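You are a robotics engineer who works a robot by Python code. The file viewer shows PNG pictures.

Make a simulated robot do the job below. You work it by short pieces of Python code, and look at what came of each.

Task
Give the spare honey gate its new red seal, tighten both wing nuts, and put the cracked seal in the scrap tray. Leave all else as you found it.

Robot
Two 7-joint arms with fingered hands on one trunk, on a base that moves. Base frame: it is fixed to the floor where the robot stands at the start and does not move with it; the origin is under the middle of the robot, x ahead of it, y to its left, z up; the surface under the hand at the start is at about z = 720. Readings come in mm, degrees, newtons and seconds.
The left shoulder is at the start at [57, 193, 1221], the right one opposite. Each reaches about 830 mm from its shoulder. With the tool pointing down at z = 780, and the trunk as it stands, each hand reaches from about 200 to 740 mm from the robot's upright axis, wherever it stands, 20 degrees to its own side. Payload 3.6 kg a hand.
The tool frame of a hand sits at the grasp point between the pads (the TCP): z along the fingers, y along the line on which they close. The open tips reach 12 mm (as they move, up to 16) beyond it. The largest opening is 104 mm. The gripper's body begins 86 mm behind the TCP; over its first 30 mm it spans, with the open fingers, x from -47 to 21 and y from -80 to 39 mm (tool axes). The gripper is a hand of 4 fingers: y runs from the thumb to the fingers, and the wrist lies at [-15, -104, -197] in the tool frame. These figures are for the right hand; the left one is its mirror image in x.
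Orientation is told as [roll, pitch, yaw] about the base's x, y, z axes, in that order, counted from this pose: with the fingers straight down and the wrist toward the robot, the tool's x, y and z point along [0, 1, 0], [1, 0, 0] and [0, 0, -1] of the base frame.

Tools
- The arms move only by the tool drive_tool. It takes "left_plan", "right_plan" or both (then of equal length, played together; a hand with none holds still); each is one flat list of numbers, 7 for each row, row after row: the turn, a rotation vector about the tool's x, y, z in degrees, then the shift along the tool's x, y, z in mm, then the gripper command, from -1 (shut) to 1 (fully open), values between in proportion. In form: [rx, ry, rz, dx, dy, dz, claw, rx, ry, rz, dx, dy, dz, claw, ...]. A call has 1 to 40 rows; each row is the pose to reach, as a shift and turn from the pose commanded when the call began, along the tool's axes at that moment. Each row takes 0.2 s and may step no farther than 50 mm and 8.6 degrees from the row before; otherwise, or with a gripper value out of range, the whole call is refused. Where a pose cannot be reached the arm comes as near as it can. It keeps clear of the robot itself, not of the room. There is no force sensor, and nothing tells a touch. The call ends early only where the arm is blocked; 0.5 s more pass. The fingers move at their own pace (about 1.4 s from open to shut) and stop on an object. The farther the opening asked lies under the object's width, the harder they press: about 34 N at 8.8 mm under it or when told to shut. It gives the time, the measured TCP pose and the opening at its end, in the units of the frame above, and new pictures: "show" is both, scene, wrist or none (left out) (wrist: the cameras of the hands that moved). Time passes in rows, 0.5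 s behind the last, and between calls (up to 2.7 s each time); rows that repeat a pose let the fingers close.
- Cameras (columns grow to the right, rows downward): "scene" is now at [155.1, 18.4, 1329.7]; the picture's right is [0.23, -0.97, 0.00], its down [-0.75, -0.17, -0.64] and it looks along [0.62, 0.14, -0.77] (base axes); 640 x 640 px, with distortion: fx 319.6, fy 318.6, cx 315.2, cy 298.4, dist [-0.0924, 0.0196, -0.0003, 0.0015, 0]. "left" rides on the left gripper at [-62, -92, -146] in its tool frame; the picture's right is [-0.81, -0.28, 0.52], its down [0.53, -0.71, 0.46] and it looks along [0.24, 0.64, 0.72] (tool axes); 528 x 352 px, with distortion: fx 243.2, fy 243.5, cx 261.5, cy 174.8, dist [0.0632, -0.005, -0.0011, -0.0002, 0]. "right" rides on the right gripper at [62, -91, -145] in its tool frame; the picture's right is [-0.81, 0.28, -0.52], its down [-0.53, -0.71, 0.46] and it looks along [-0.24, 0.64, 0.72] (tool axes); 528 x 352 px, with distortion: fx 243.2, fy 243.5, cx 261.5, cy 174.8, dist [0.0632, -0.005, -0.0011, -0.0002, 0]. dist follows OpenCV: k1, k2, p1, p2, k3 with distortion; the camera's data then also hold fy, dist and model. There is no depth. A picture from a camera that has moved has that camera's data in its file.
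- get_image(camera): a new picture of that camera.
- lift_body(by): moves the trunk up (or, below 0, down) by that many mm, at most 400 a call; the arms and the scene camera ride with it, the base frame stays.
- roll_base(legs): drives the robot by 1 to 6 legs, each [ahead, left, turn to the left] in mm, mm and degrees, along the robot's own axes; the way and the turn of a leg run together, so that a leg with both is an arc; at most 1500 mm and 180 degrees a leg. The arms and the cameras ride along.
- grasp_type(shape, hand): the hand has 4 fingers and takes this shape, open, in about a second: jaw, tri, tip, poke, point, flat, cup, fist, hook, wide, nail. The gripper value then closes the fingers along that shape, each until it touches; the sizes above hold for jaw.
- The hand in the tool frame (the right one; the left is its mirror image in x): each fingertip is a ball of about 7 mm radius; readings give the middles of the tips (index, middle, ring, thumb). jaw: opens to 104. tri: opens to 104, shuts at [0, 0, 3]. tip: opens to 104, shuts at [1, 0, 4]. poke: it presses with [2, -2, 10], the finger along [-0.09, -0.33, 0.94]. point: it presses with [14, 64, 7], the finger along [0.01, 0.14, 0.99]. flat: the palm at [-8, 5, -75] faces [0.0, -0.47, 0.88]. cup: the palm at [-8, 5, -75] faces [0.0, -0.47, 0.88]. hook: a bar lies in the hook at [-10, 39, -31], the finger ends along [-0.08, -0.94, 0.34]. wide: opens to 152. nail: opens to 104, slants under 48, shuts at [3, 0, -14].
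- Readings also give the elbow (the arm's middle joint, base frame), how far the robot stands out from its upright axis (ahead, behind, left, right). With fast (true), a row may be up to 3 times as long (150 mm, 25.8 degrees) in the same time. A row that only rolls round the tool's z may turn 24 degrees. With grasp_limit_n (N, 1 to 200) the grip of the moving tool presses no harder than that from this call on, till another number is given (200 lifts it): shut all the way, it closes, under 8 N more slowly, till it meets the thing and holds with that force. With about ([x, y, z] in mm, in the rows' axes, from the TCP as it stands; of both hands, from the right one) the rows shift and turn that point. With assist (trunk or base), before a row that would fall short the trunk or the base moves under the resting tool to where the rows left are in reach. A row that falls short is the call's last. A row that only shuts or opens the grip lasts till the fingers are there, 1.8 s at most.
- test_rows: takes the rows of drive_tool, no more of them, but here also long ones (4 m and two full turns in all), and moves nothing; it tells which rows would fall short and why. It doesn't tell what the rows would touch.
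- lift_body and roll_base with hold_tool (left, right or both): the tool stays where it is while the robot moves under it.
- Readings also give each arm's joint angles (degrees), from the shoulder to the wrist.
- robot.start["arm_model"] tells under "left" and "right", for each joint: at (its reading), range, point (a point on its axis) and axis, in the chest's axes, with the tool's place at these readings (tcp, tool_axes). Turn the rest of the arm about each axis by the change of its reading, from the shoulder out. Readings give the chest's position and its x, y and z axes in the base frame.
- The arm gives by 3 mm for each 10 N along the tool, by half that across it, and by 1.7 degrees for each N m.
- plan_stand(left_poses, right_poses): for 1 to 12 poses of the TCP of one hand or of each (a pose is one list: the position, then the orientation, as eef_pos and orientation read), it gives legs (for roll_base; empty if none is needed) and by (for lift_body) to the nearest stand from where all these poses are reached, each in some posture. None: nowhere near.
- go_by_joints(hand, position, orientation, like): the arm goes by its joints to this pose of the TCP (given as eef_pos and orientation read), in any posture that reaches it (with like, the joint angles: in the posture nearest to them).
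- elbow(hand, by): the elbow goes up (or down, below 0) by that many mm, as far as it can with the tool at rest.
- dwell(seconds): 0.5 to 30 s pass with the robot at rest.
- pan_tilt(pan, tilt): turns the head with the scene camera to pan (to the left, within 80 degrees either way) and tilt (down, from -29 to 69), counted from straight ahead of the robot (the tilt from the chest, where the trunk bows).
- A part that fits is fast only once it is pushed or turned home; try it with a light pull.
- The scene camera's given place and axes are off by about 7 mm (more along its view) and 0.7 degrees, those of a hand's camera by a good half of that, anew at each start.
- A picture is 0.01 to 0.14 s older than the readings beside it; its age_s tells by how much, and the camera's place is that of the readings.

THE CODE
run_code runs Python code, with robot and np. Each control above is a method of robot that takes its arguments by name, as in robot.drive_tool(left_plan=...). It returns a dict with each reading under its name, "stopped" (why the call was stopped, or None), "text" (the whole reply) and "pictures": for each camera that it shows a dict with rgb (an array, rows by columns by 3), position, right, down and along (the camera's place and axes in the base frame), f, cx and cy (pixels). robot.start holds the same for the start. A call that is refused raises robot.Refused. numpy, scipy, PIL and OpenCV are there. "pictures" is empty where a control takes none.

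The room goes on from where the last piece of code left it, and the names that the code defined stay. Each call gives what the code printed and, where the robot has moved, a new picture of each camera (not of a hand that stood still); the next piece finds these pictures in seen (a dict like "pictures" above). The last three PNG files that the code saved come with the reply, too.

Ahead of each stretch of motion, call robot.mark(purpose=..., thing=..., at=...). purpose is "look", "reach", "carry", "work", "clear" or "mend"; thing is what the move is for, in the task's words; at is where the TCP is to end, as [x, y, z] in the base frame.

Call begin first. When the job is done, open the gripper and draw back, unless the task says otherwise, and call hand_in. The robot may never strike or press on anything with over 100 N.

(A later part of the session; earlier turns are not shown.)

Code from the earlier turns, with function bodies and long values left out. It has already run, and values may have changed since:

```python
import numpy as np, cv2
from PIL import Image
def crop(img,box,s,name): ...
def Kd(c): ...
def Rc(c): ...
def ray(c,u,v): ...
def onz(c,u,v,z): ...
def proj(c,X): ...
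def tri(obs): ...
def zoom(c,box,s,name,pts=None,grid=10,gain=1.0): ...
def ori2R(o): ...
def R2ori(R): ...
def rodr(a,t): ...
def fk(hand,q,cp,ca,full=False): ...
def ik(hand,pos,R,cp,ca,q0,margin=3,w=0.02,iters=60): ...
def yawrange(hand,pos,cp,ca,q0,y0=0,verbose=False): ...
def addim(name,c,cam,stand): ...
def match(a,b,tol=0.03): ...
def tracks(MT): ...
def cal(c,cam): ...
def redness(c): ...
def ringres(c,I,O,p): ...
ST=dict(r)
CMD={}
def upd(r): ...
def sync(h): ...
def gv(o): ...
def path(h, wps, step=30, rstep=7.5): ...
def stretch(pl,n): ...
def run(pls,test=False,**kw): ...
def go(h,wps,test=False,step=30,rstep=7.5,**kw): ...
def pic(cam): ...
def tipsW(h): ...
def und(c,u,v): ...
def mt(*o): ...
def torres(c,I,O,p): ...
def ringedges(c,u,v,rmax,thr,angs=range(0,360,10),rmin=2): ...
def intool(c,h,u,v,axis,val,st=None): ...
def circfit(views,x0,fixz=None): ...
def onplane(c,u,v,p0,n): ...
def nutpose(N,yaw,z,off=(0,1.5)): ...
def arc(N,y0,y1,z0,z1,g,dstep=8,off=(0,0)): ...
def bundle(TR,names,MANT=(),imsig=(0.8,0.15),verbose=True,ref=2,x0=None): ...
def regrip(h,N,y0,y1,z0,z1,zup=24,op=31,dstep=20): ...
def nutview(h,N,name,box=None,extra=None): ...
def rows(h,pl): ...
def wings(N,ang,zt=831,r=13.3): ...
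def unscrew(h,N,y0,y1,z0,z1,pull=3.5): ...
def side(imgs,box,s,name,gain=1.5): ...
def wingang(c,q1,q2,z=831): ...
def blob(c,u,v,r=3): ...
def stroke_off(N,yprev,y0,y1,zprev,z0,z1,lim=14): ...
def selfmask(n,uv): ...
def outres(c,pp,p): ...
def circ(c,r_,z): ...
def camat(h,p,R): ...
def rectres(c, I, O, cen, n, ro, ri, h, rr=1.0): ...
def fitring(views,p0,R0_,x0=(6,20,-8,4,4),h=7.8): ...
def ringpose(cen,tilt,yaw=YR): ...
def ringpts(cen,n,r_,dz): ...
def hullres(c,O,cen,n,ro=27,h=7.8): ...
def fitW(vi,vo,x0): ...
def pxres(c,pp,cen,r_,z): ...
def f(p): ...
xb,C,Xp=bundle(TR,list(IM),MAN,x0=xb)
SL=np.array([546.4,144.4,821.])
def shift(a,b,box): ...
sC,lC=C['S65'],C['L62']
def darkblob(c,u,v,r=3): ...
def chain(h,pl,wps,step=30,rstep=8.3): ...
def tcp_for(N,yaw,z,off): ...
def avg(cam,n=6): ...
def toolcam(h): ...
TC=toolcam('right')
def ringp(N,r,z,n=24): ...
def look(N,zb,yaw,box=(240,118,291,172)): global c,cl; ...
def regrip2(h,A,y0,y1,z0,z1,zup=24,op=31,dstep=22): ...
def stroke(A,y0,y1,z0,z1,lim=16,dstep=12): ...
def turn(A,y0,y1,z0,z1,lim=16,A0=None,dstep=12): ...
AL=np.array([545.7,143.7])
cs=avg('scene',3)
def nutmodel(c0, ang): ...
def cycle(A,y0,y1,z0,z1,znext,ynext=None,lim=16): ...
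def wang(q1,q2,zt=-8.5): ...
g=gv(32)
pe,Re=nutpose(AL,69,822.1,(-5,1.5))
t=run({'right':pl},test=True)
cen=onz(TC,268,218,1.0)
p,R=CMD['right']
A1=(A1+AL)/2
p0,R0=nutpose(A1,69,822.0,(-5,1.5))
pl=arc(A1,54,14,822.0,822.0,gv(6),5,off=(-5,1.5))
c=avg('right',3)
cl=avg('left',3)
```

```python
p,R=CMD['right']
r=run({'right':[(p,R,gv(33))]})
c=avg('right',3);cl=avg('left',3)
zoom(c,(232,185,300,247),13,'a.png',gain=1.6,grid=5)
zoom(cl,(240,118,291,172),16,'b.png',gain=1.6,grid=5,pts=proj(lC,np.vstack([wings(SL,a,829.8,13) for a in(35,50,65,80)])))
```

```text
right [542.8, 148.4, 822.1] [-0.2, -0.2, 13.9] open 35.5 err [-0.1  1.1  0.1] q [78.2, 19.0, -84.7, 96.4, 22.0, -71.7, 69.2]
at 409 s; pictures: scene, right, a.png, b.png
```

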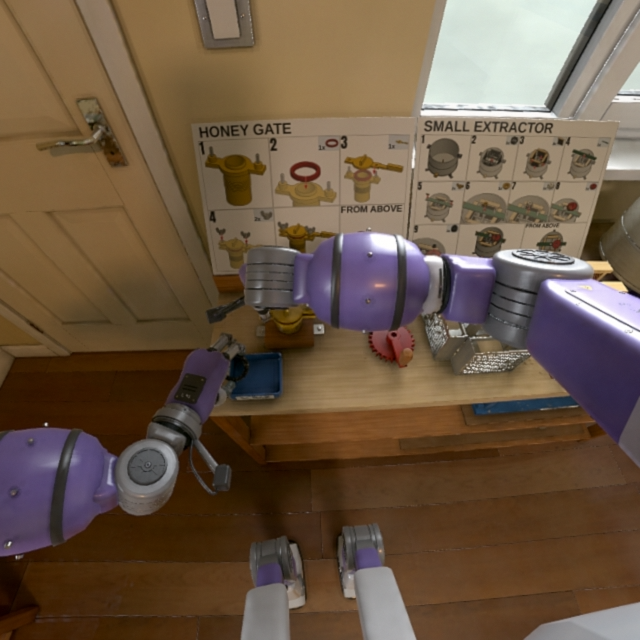

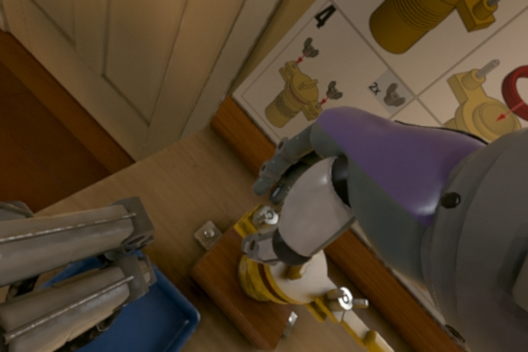

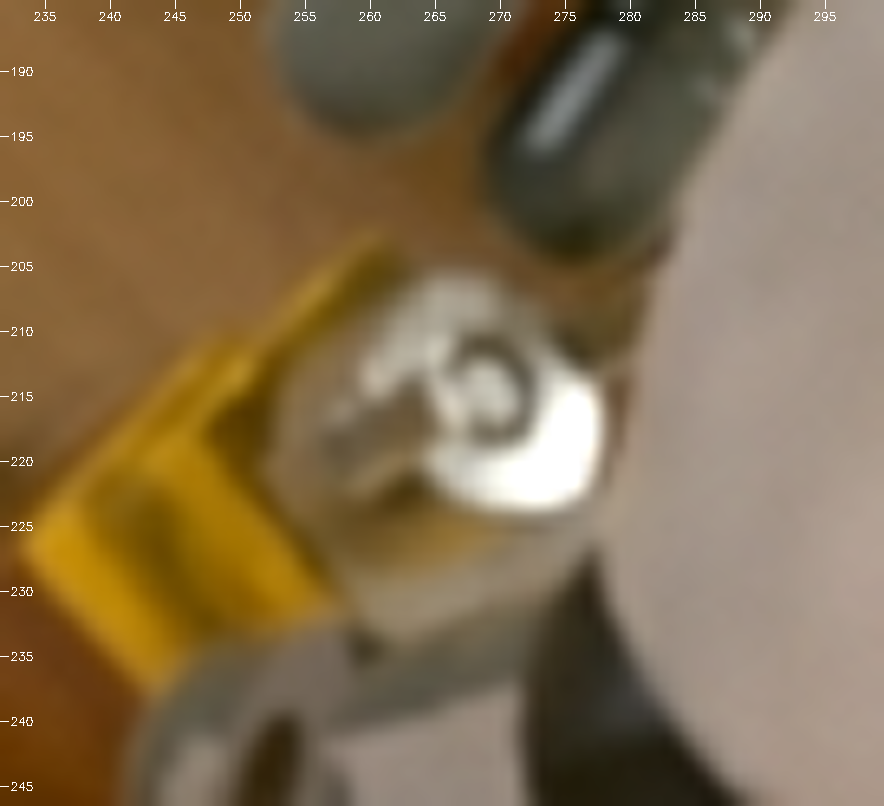

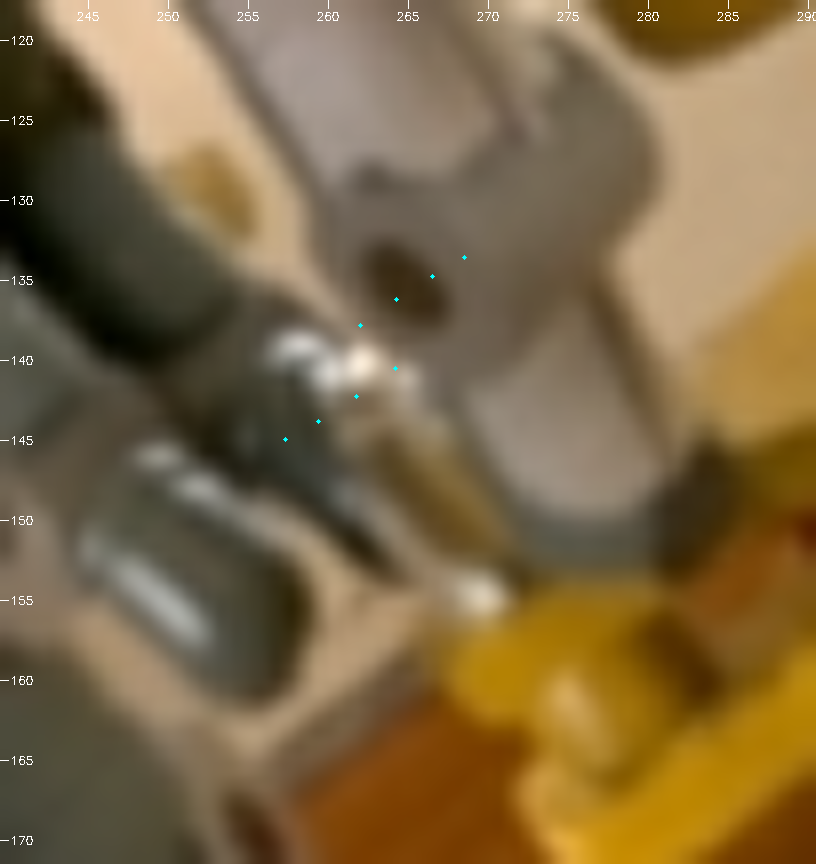

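```python
cen=onz(TC,269,214.8,1.0);a=onz(TC,260.5,218,-8.5);d=a-cen;ang0=np.degrees(np.arctan2(-d[1],d[0]))+14;print(cen.round(1),ang0)
p,R=CMD['right'];A1=(p+R@np.r_[cen[:2],0])[:2];print(A1)
c0=c;cl0=cl;g=gv(33);oc=np.array([-5,2.0]);pl=[]
for k in(1,2):
    t_=k/2;pp,RR=nutpose(A1,14+16.5*t_,822.0,cen[:2]*(1-t_)+oc*t_);pl.append((pp,RR,g))
pl+=[(pp,RR,gv(6)),(pp,RR,gv(6))]+arc(A1,30.5,14,822.0,822.0,gv(6),3.4,off=oc)
pl+=[pl[-1]]
r=run({'right':pl},grasp_limit_n=34);print(ST['right_fingertips'])
cg=avg('right',2);clg=avg('left',3)
side([c0,cg],(240,190,296,240),10,'a.png',1.5);side([cl0,clg],(246,122,286,166),14,'b.png',1.6)
```

```text
[-5.3  2.8  1. ] 65.76553935258124
[546.82206649 142.80855137]
right [544.7, 148.2, 821.1] [0.1, -0.2, 14.1] open 10.3 err [ 1.   1.  -0.9] q [79.1, 19.3, -85.6, 96.4, 22.7, -71.0, 69.8]
[[7.9, 3.9, 2.6], [-9.2, 15.7, 4.5], [-24.4, -3.6, -66.2], [-3.2, -10.9, 2.2]]
at 412 s; pictures: scene, right, a.png, b.png
```

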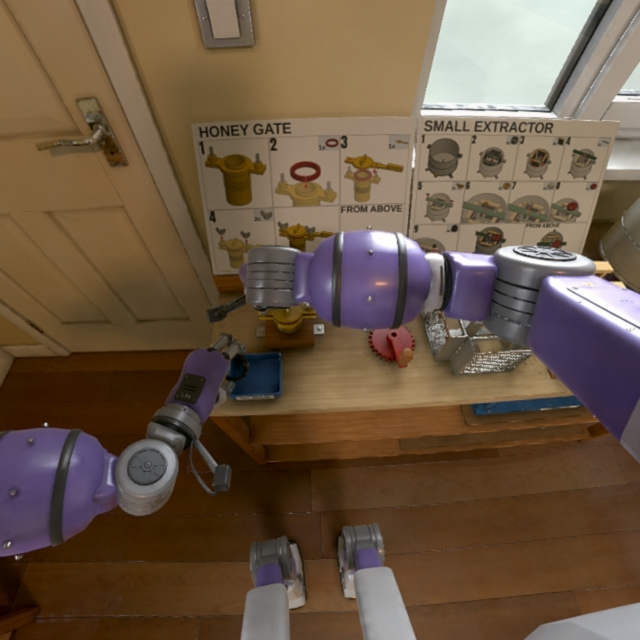

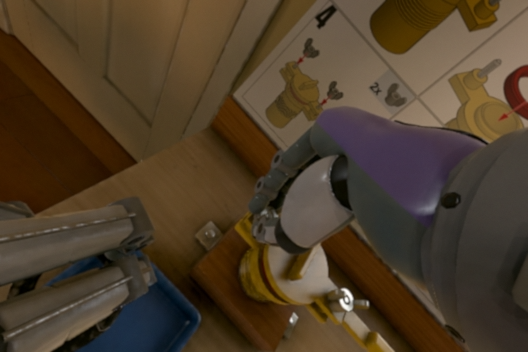

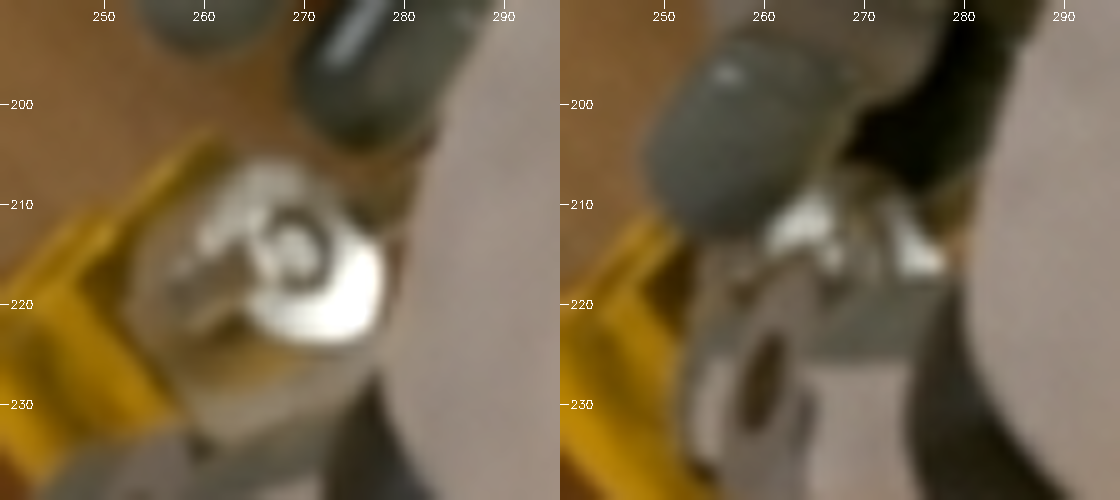

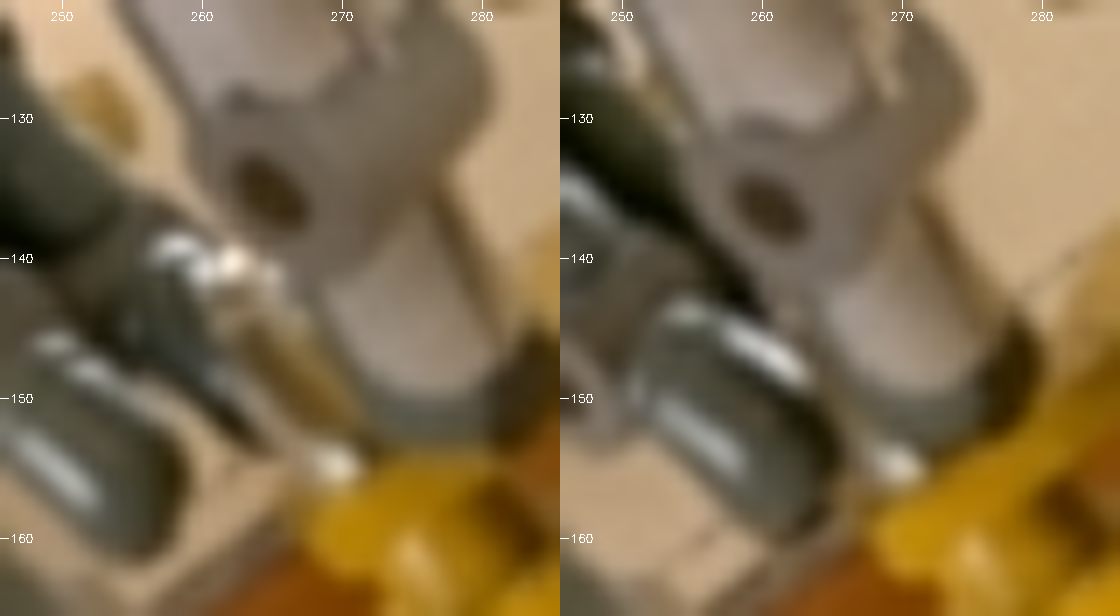

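```python
p,R=CMD['right']
r=run({'right':[(p,R,gv(33))]})
c=avg('right',3);cl=avg('left',3)
side([c0,c],(240,190,296,240),10,'a.png',1.3);side([cl0,cl],(246,122,286,166),14,'b.png',1.6)
```

```text
right [544.5, 147.4, 821.4] [0.1, 0.0, 13.9] open 32.2 err [ 0.8  0.2 -0.6] q [79.1, 19.3, -85.5, 96.4, 22.8, -71.2, 69.9]
at 414 s; pictures: scene, right, a.png, b.png
```

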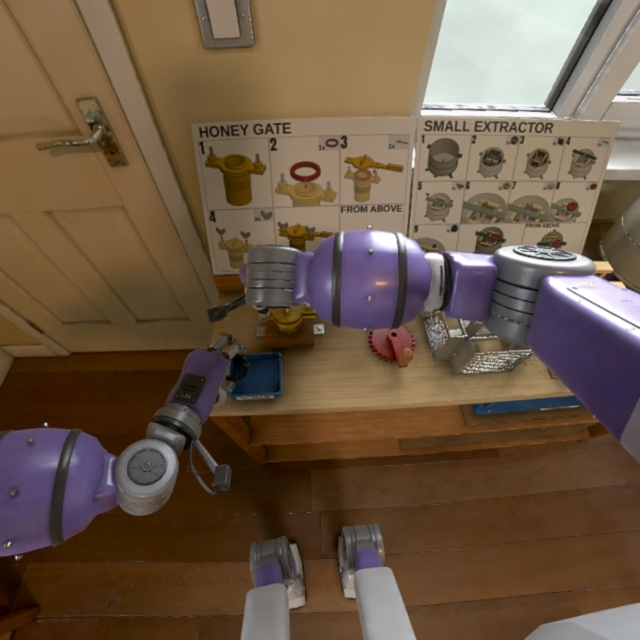

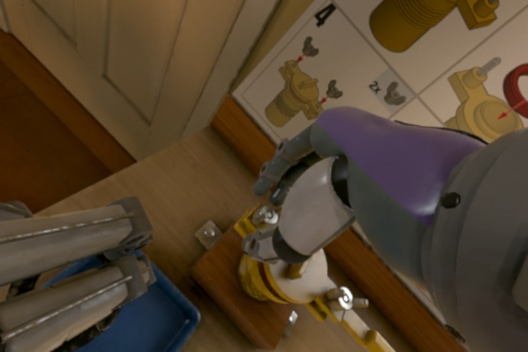

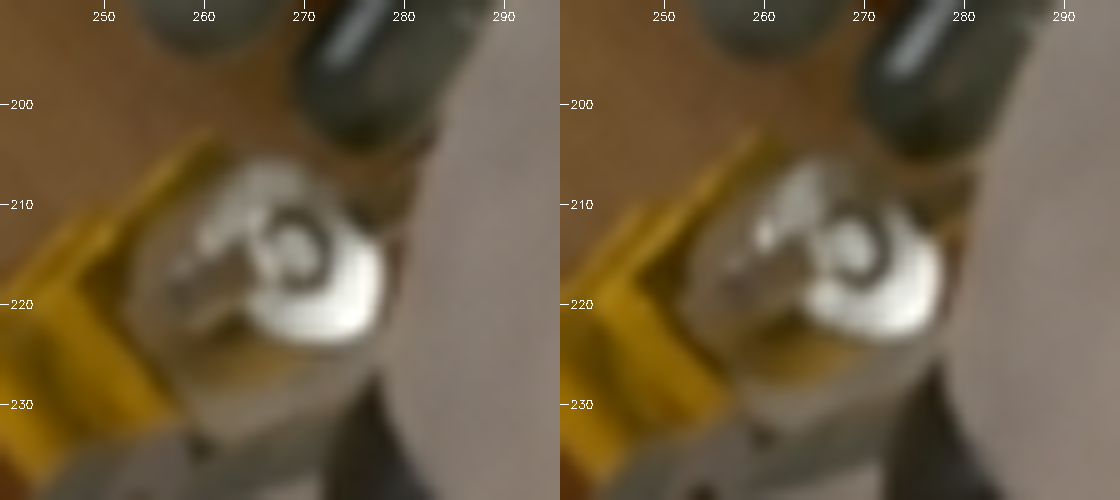

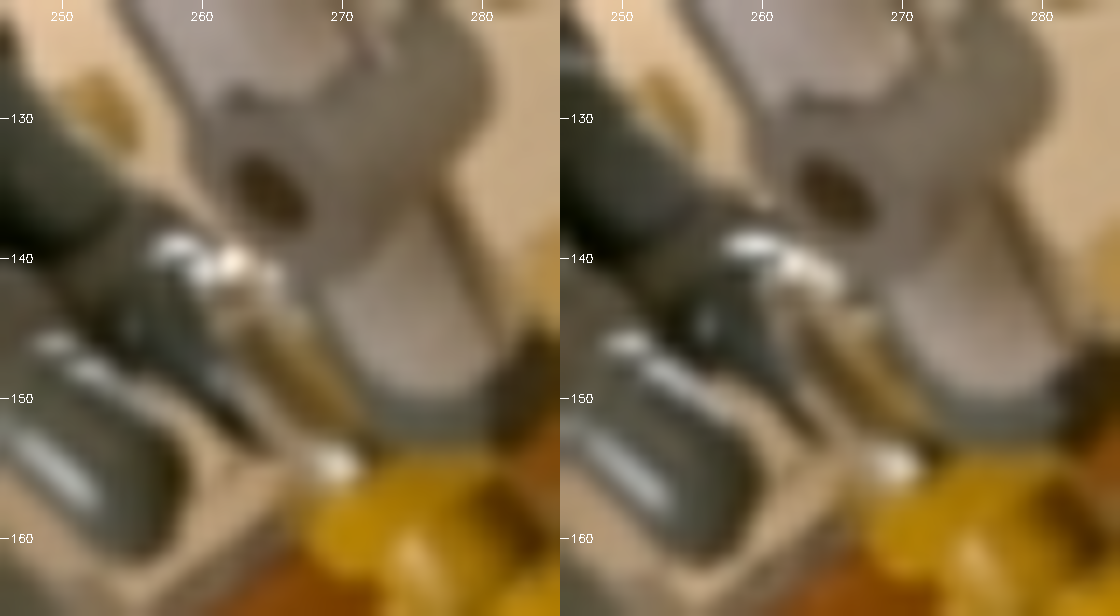

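```python
p,R=CMD['right'];g=gv(33)
pl=chain('right',[],[(p+[0,0,14],R,g,15),(p+[0,-2,36],R,gv(40),22),([500,70,900],[0,0,14],gv(70),35),([385,-95,925],[0,0,14],1,40)])
t=run({'right':pl},test=True);assert 'every row' in t['text']
robot.mark(purpose='clear',thing='left wing nut',at=[385,-95,925])
r=run({'right':pl},grasp_limit_n=200)
cs=avg('scene',4);cl=avg('left',4)
zoom(cs,(210,335,300,415),11,'a.png',gain=1.7)
zoom(cl,(215,175,430,350),5,'b.png',gain=1.6)
zoom(cl,(245,65,380,185),8,'c.png',gain=1.4)
```

```text
right hand would fall short: row 11, 12 (row 11: joint 4 at its end (1 is at the shoulder); short by 24.0 mm and 0.0 degrees; the last pose is in reach with the trunk moved by 50.0 mm; with assist the robot looks for a place from which the rows are in reach)
right fingertips at the last pose, as now bent (base frame): [[406.0, -80.0, 920.0], [411.0, -97.0, 920.0], [385.0, -120.0, 980.0], [363.0, -101.0, 921.0]]
Traceback (most recent call last):
  File "code160", line 3, in <module>
    t=run({'right':pl},test=True);assert 'every row' in t['text']
                                         ^^^^^^^^^^^^^^^^^^^^^^^^
AssertionError
at 414 s; pictures: scene
```

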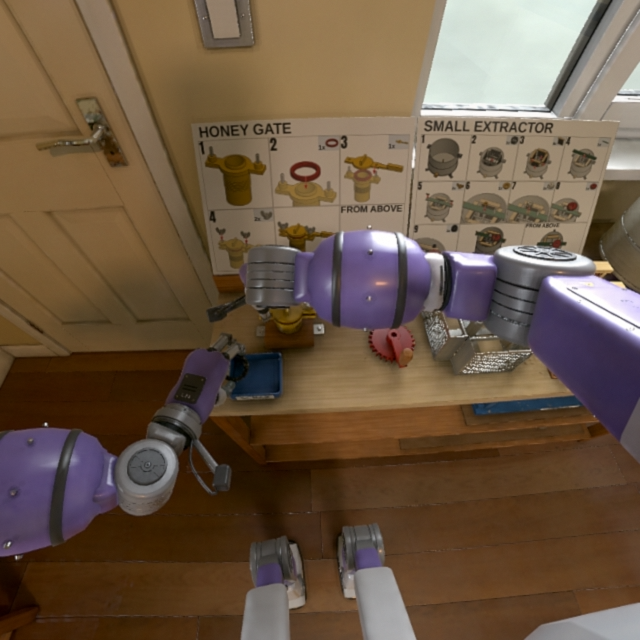

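```python
pl=chain('right',[],[(p+[0,0,14],R,g,15),(p+[0,-2,36],R,gv(40),22),([505,70,895],[0,0,18],gv(70),35),([440,-110,905],[0,0,28],1,40)])
t=run({'right':pl},test=True);assert 'every row' in t['text']
robot.mark(purpose='clear',thing='left wing nut',at=[440,-110,905])
r=run({'right':pl},grasp_limit_n=200)
cs=avg('scene',4);cl=avg('left',4)
zoom(cs,(210,335,300,415),11,'a.png',gain=1.7)
zoom(cl,(215,175,430,350),5,'b.png',gain=1.6)
zoom(cl,(245,65,380,185),8,'c.png',gain=1.4)
```

```text
every row is in reach
right fingertips at the last pose, as now bent (base frame): [[457.0, -90.0, 900.0], [466.0, -106.0, 900.0], [446.0, -134.0, 960.0], [420.0, -121.0, 901.0]]
right [439.8, -109.8, 903.7] [0.3, -0.2, 28.0] open 95.0 err [-0.2  0.2 -1.3] q [78.8, 79.0, -80.5, 133.9, 44.6, -46.1, 40.7]
at 417 s; pictures: scene, right, a.png, b.png, c.png
```

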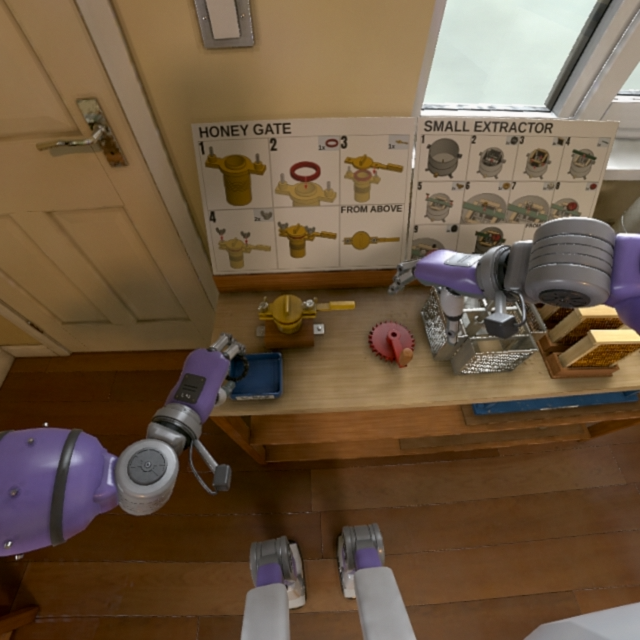

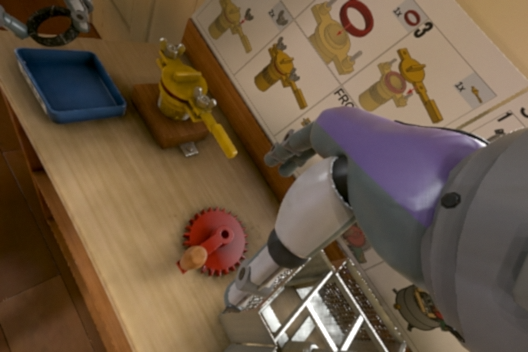

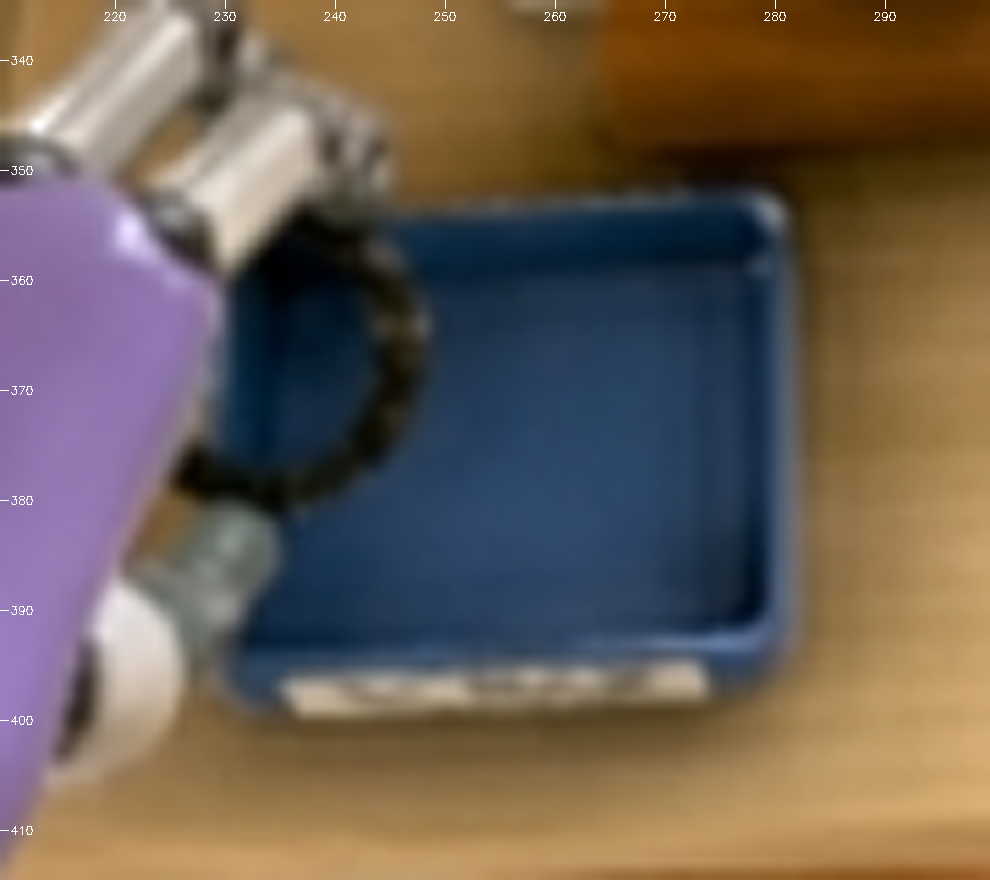

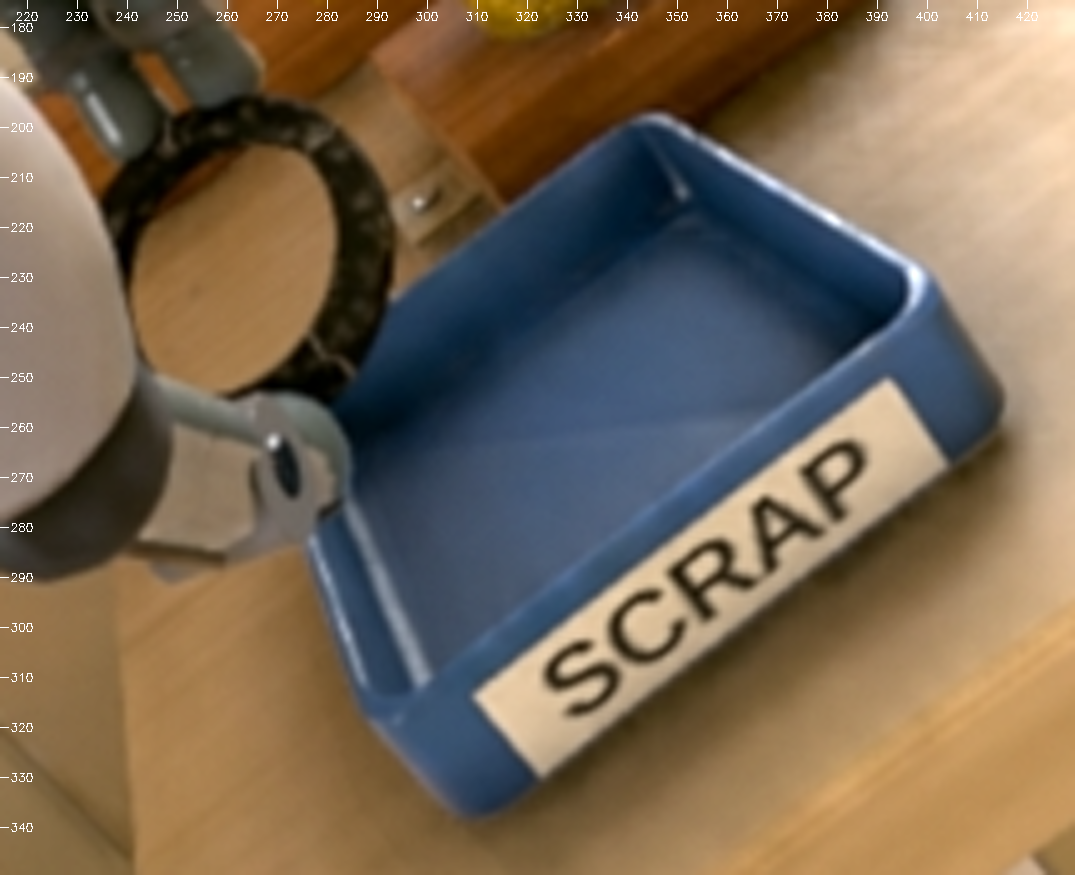

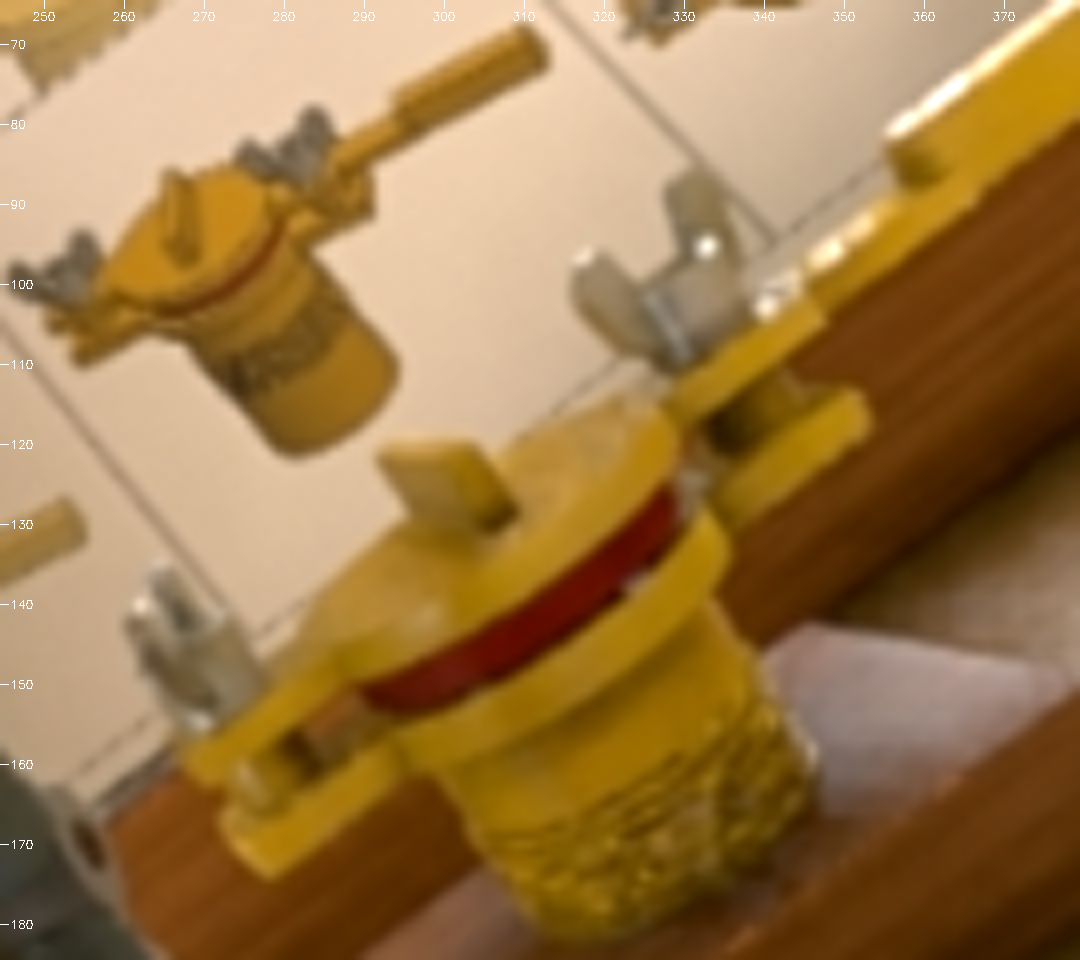

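```python
for a,b in[((279,354),(345,199)),((280,392.5),(398,232)),((230,393.5),(290,316))]: print(tri([(sC,*a),(lC,*b)]))
print('floor',tri([(sC,278.5,358.5),(lC,351,214)]))
X,e=tri([(sC,233.3,366.5),(lC,262,228)]);print('seal',X,e,(CMD['left'][1].T@(X-np.array(ST['left_eef_pos']))).round(1))
print(ST['left_fingertips'],ST['left_opening'],ST['left_eef_pos'],ST['left_orientation'])
cr=avg('right',3);zoom(cr,(0,0,140,130),7,'a.png',gain=1.7)
```

```text
(array([478.6, 126.2, 743.4]), [0.6, 0.6])
(array([401.2, 132.4, 745.5]), [1.7, 1.7])
(array([411.3, 224.7, 743.6]), [1.6, 1.6])
floor (array([477.4, 129.5, 726.6]), [0.1, 0.1])
seal [441.1 205.4 793.3] [0.4, 0.4] [ 1.3 -0.8  7.4]
[[-9.2, 28.8, 3.7], [9.1, 30.1, 4.5], [24.7, -4.0, -66.0], [0.9, -32.1, 3.2]] 46.7 [437.5, 205.3, 799.9] [0.2, -32.8, -19.9]
at 417 s; pictures: a.png
```

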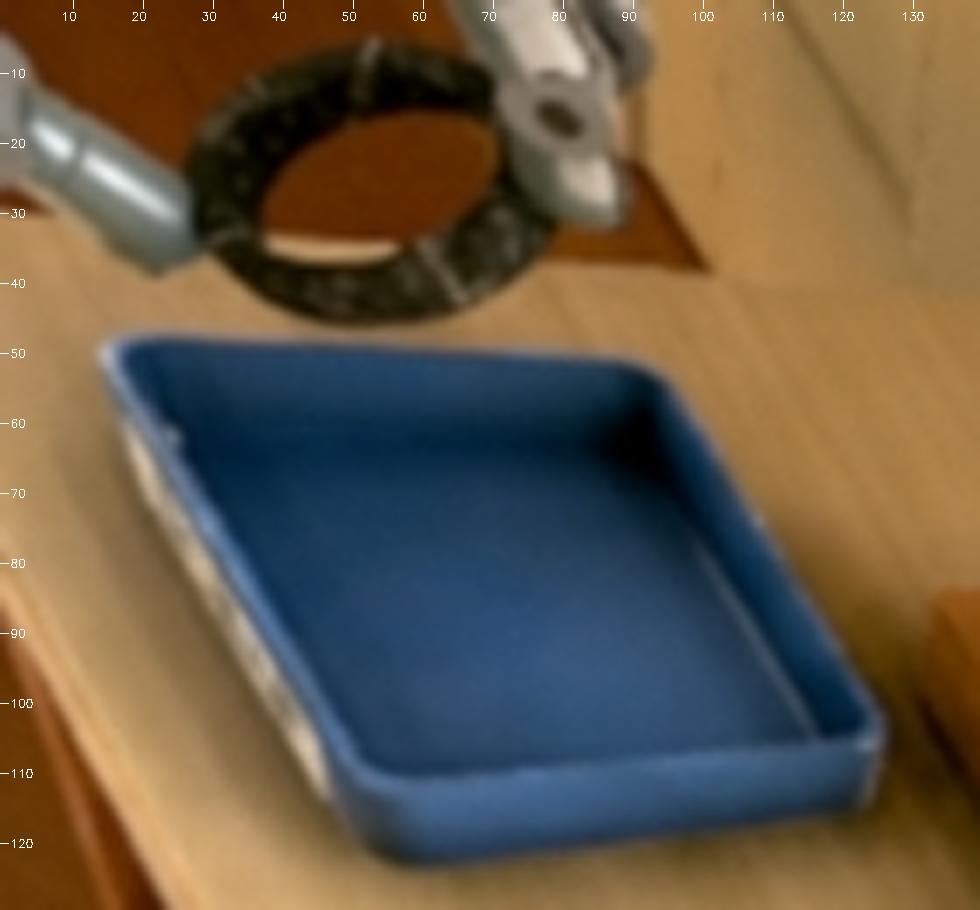

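```python
T=np.array([445.0,175.4]);Rt=ori2R([0,0,-60]);pt=np.r_[T,0]-Rt@np.array([0.5,-1.0,0])
pl=chain('left',[],[([pt[0],pt[1],772],Rt,None,30,8.0),([pt[0],pt[1],752],Rt,None,12)])
t=run({'left':pl},test=True);assert 'every row' in t['text']
robot.mark(purpose='carry',thing='cracked seal',at=[445,176,738])
r=run({'left':pl})
cl=avg('left',3);cr=avg('right',3);cs=avg('scene',3)
zoom(cl,(170,140,370,330),5,'b.png',gain=1.6)
zoom(cr,(0,0,140,130),7,'a.png',gain=1.7)
zoom(cs,(200,325,300,415),10,'c.png',gain=1.6)
```

```text
every row is in reach
left fingertips at the last pose, as now bent (base frame): [[451.0, 144.0, 748.0], [467.0, 153.0, 748.0], [464.0, 190.0, 818.0], [428.0, 202.0, 749.0]]
left [445.4, 173.8, 751.6] [0.1, 0.1, -59.9] open 46.7 err [ 0.3 -0.5 -0.4] q [104.3, 37.0, -134.9, 106.8, 9.5, -18.4, 71.0]
at 419 s; pictures: scene, left, b.png, a.png, c.png
```

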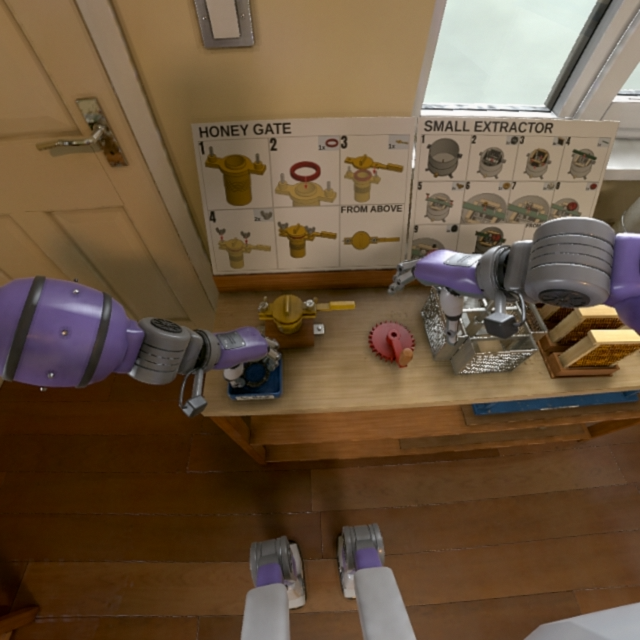

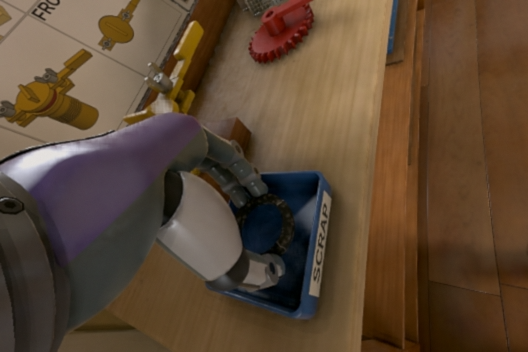

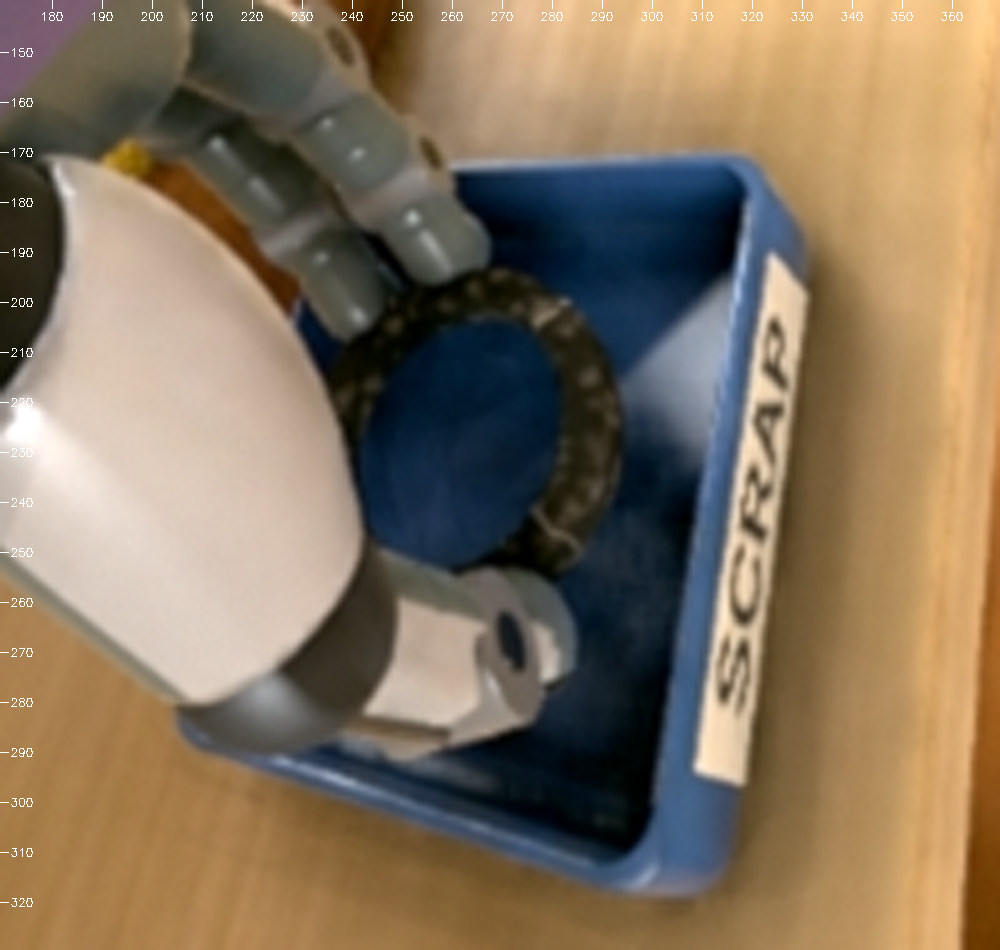

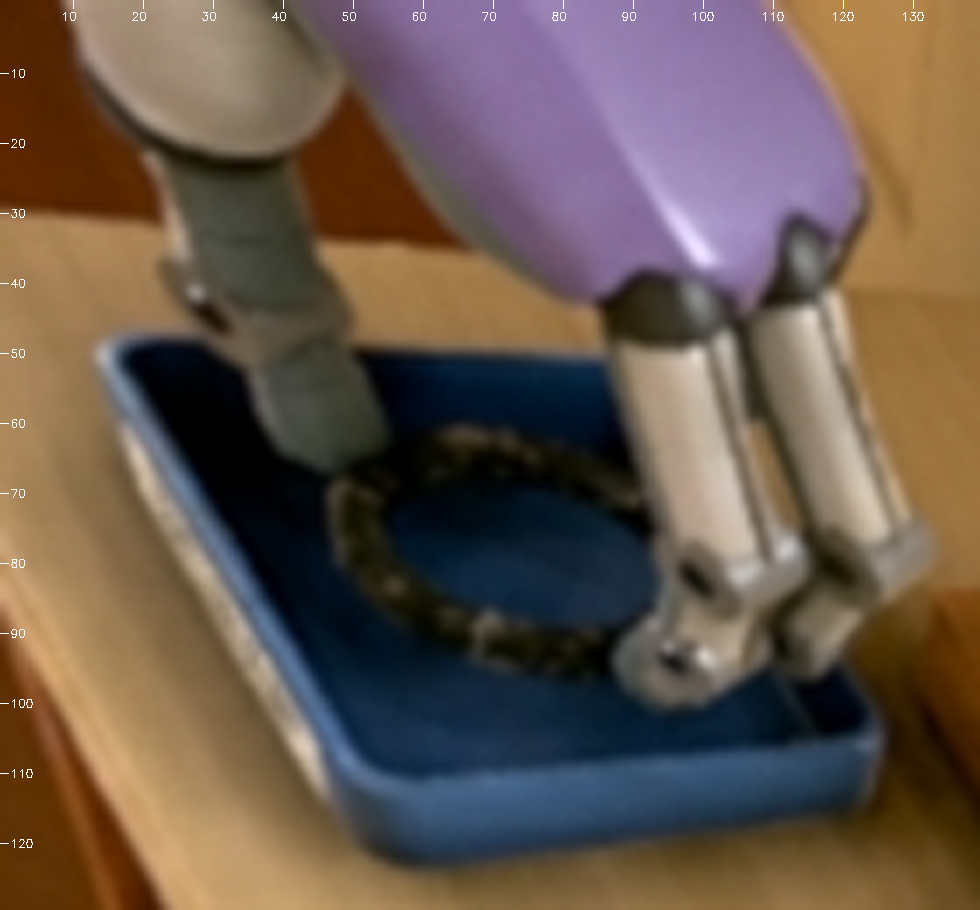

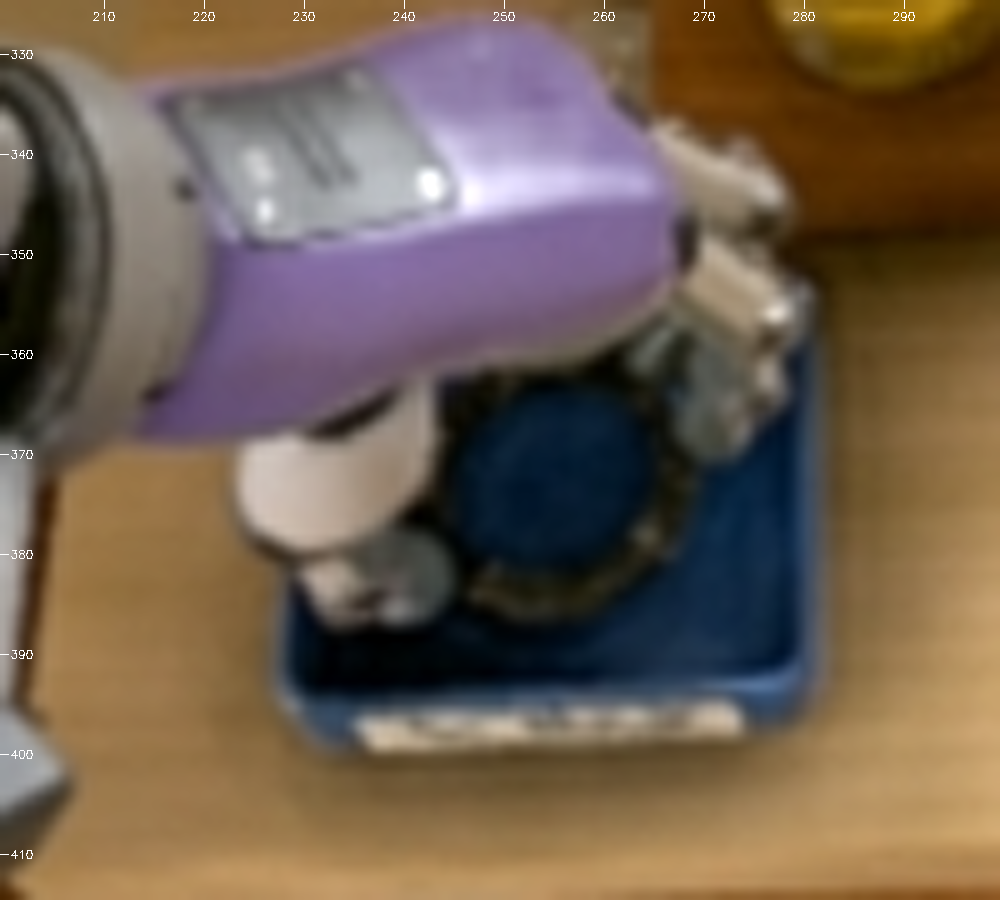

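```python
p,R=CMD['left'];q=p+R@np.array([0,-2.5,0]);q[2]=738.5
pl=chain('left',[],[(q,R,None,5)])
pl+=[(q,R,gv(54)),(q,R,gv(54))]
r=run({'left':pl})
cl=avg('left',2);zoom(cl,(170,140,370,330),5,'b.png',gain=1.6)
cr=avg('right',2);zoom(cr,(0,0,140,130),7,'a.png',gain=1.7)
```

```text
left [443.6, 176.1, 738.8] [0.1, 0.0, -59.9] open 52.2 err [-0.2 -0.3  0.3] q [101.3, 37.0, -133.6, 104.5, 7.9, -17.8, 70.7]
at 421 s; pictures: scene, left, b.png, a.png
```

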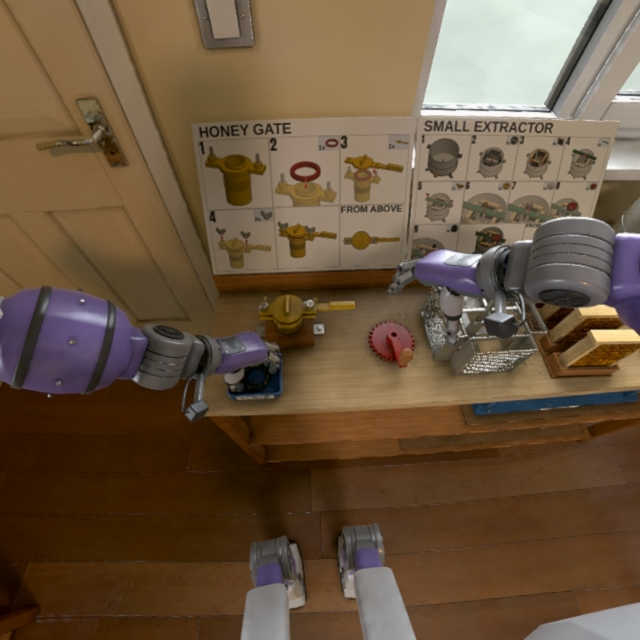

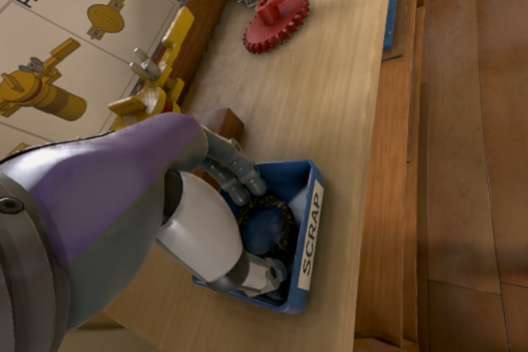

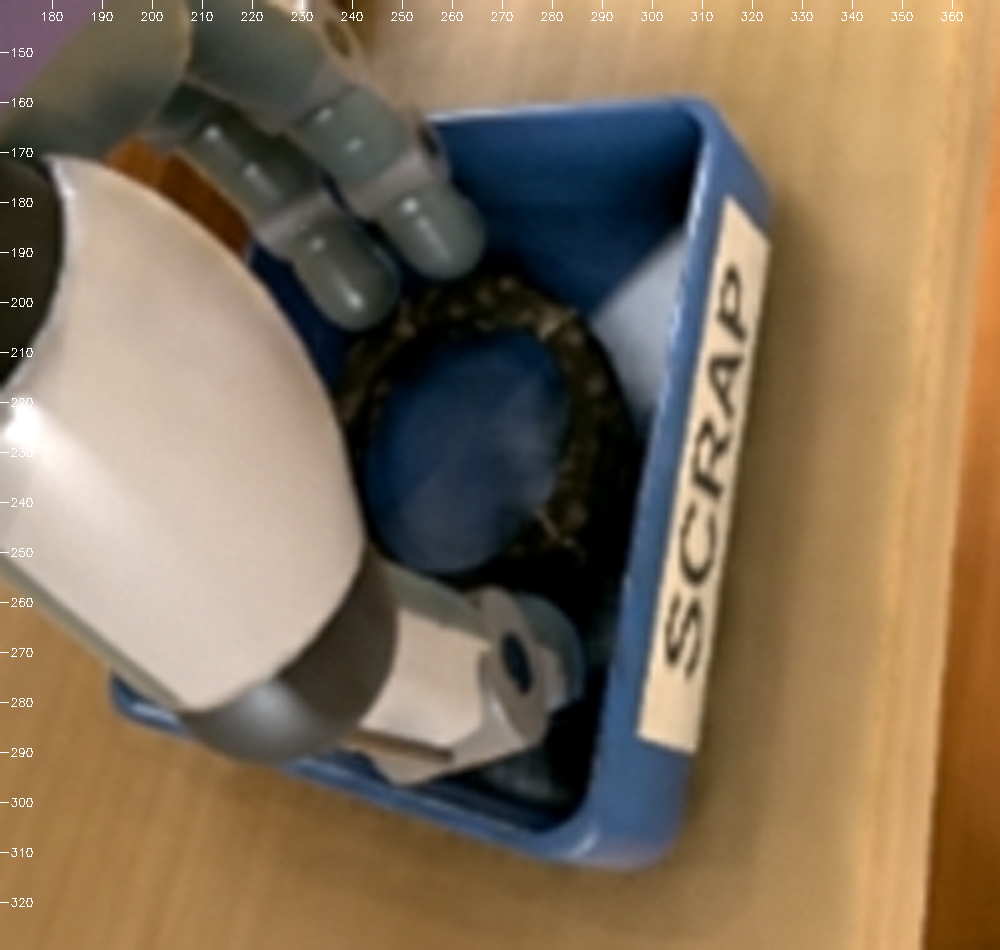

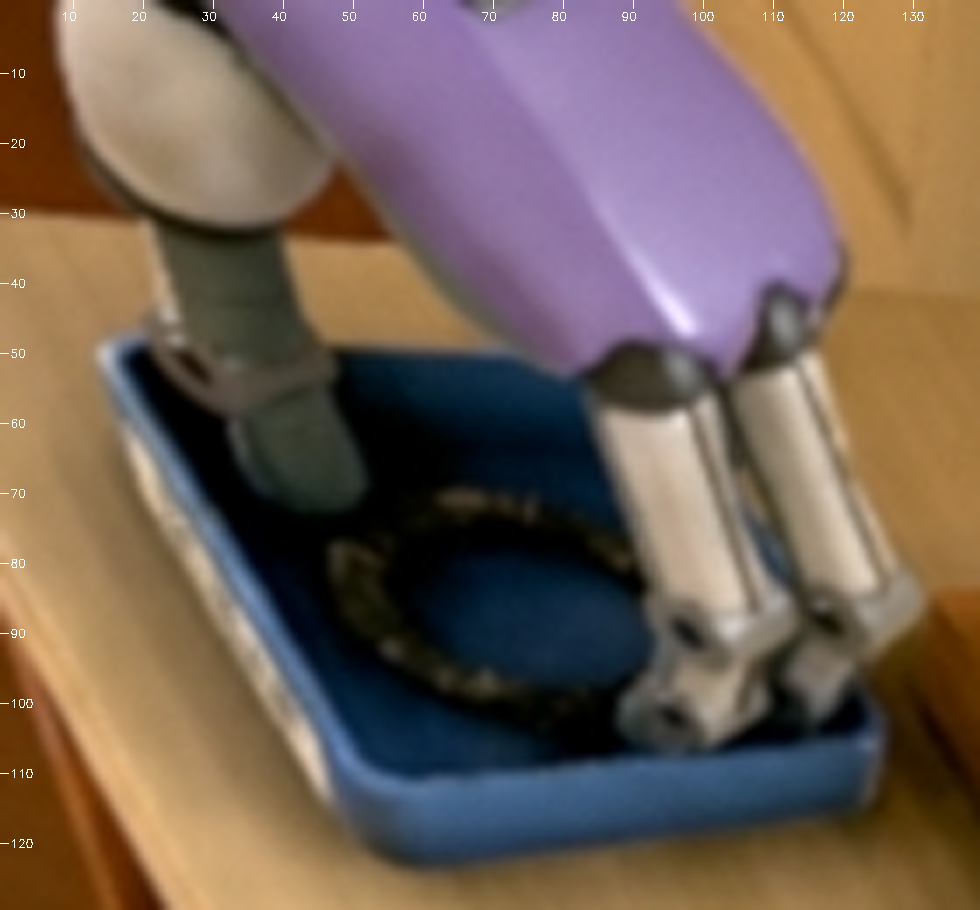

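```python
p,R=CMD['left']
pl=chain('left',[],[(p+[0,0,12],R,None,12),(p+[0,0,40],R,None,20),([425,205,845],[0,0,-50],gv(85),30),([405,245,890],[0,0,-40],1,30)])
t=run({'left':pl},test=True);assert 'every row' in t['text']
robot.mark(purpose='clear',thing='cracked seal',at=[405,245,890])
r=run({'left':pl},grasp_limit_n=200)
cs=avg('scene',4);cl=avg('left',4);cr=avg('right',4)
zoom(cs,(205,275,425,415),5,'a.png',gain=1.4,grid=20)
zoom(cr,(0,10,260,180),4,'b.png',gain=1.5,grid=20)
s0=C['S0'];print([k for k in s0]);print(s0['position'],cs['position'])
if 'rgb' in s0: Image.fromarray(np.hstack([np.asarray(s0['rgb']).astype(np.uint8),cs['rgb'].astype(np.uint8)])).save('c.png')
```

```text
every row is in reach
left fingertips at the last pose, as now bent (base frame): [[424.0, 217.0, 886.0], [436.0, 230.0, 886.0], [417.0, 267.0, 956.0], [377.0, 268.0, 887.0]]
left [403.6, 242.3, 890.3] [-0.1, -0.3, -40.1] open 103.1 err [-1.4 -2.7  0.3] q [113.9, 67.2, -124.6, 138.9, 30.4, -41.7, 56.5]
['position', 'right', 'down', 'along', 'f', 'cx', 'cy', 'fy', 'dist', 'model', 'age_s', 'rgb']
[ 151.95764377   17.76728205 1322.60003408] [ 199.    92.1 1323.4]
at 423 s; pictures: scene, left, a.png, b.png, c.png
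```

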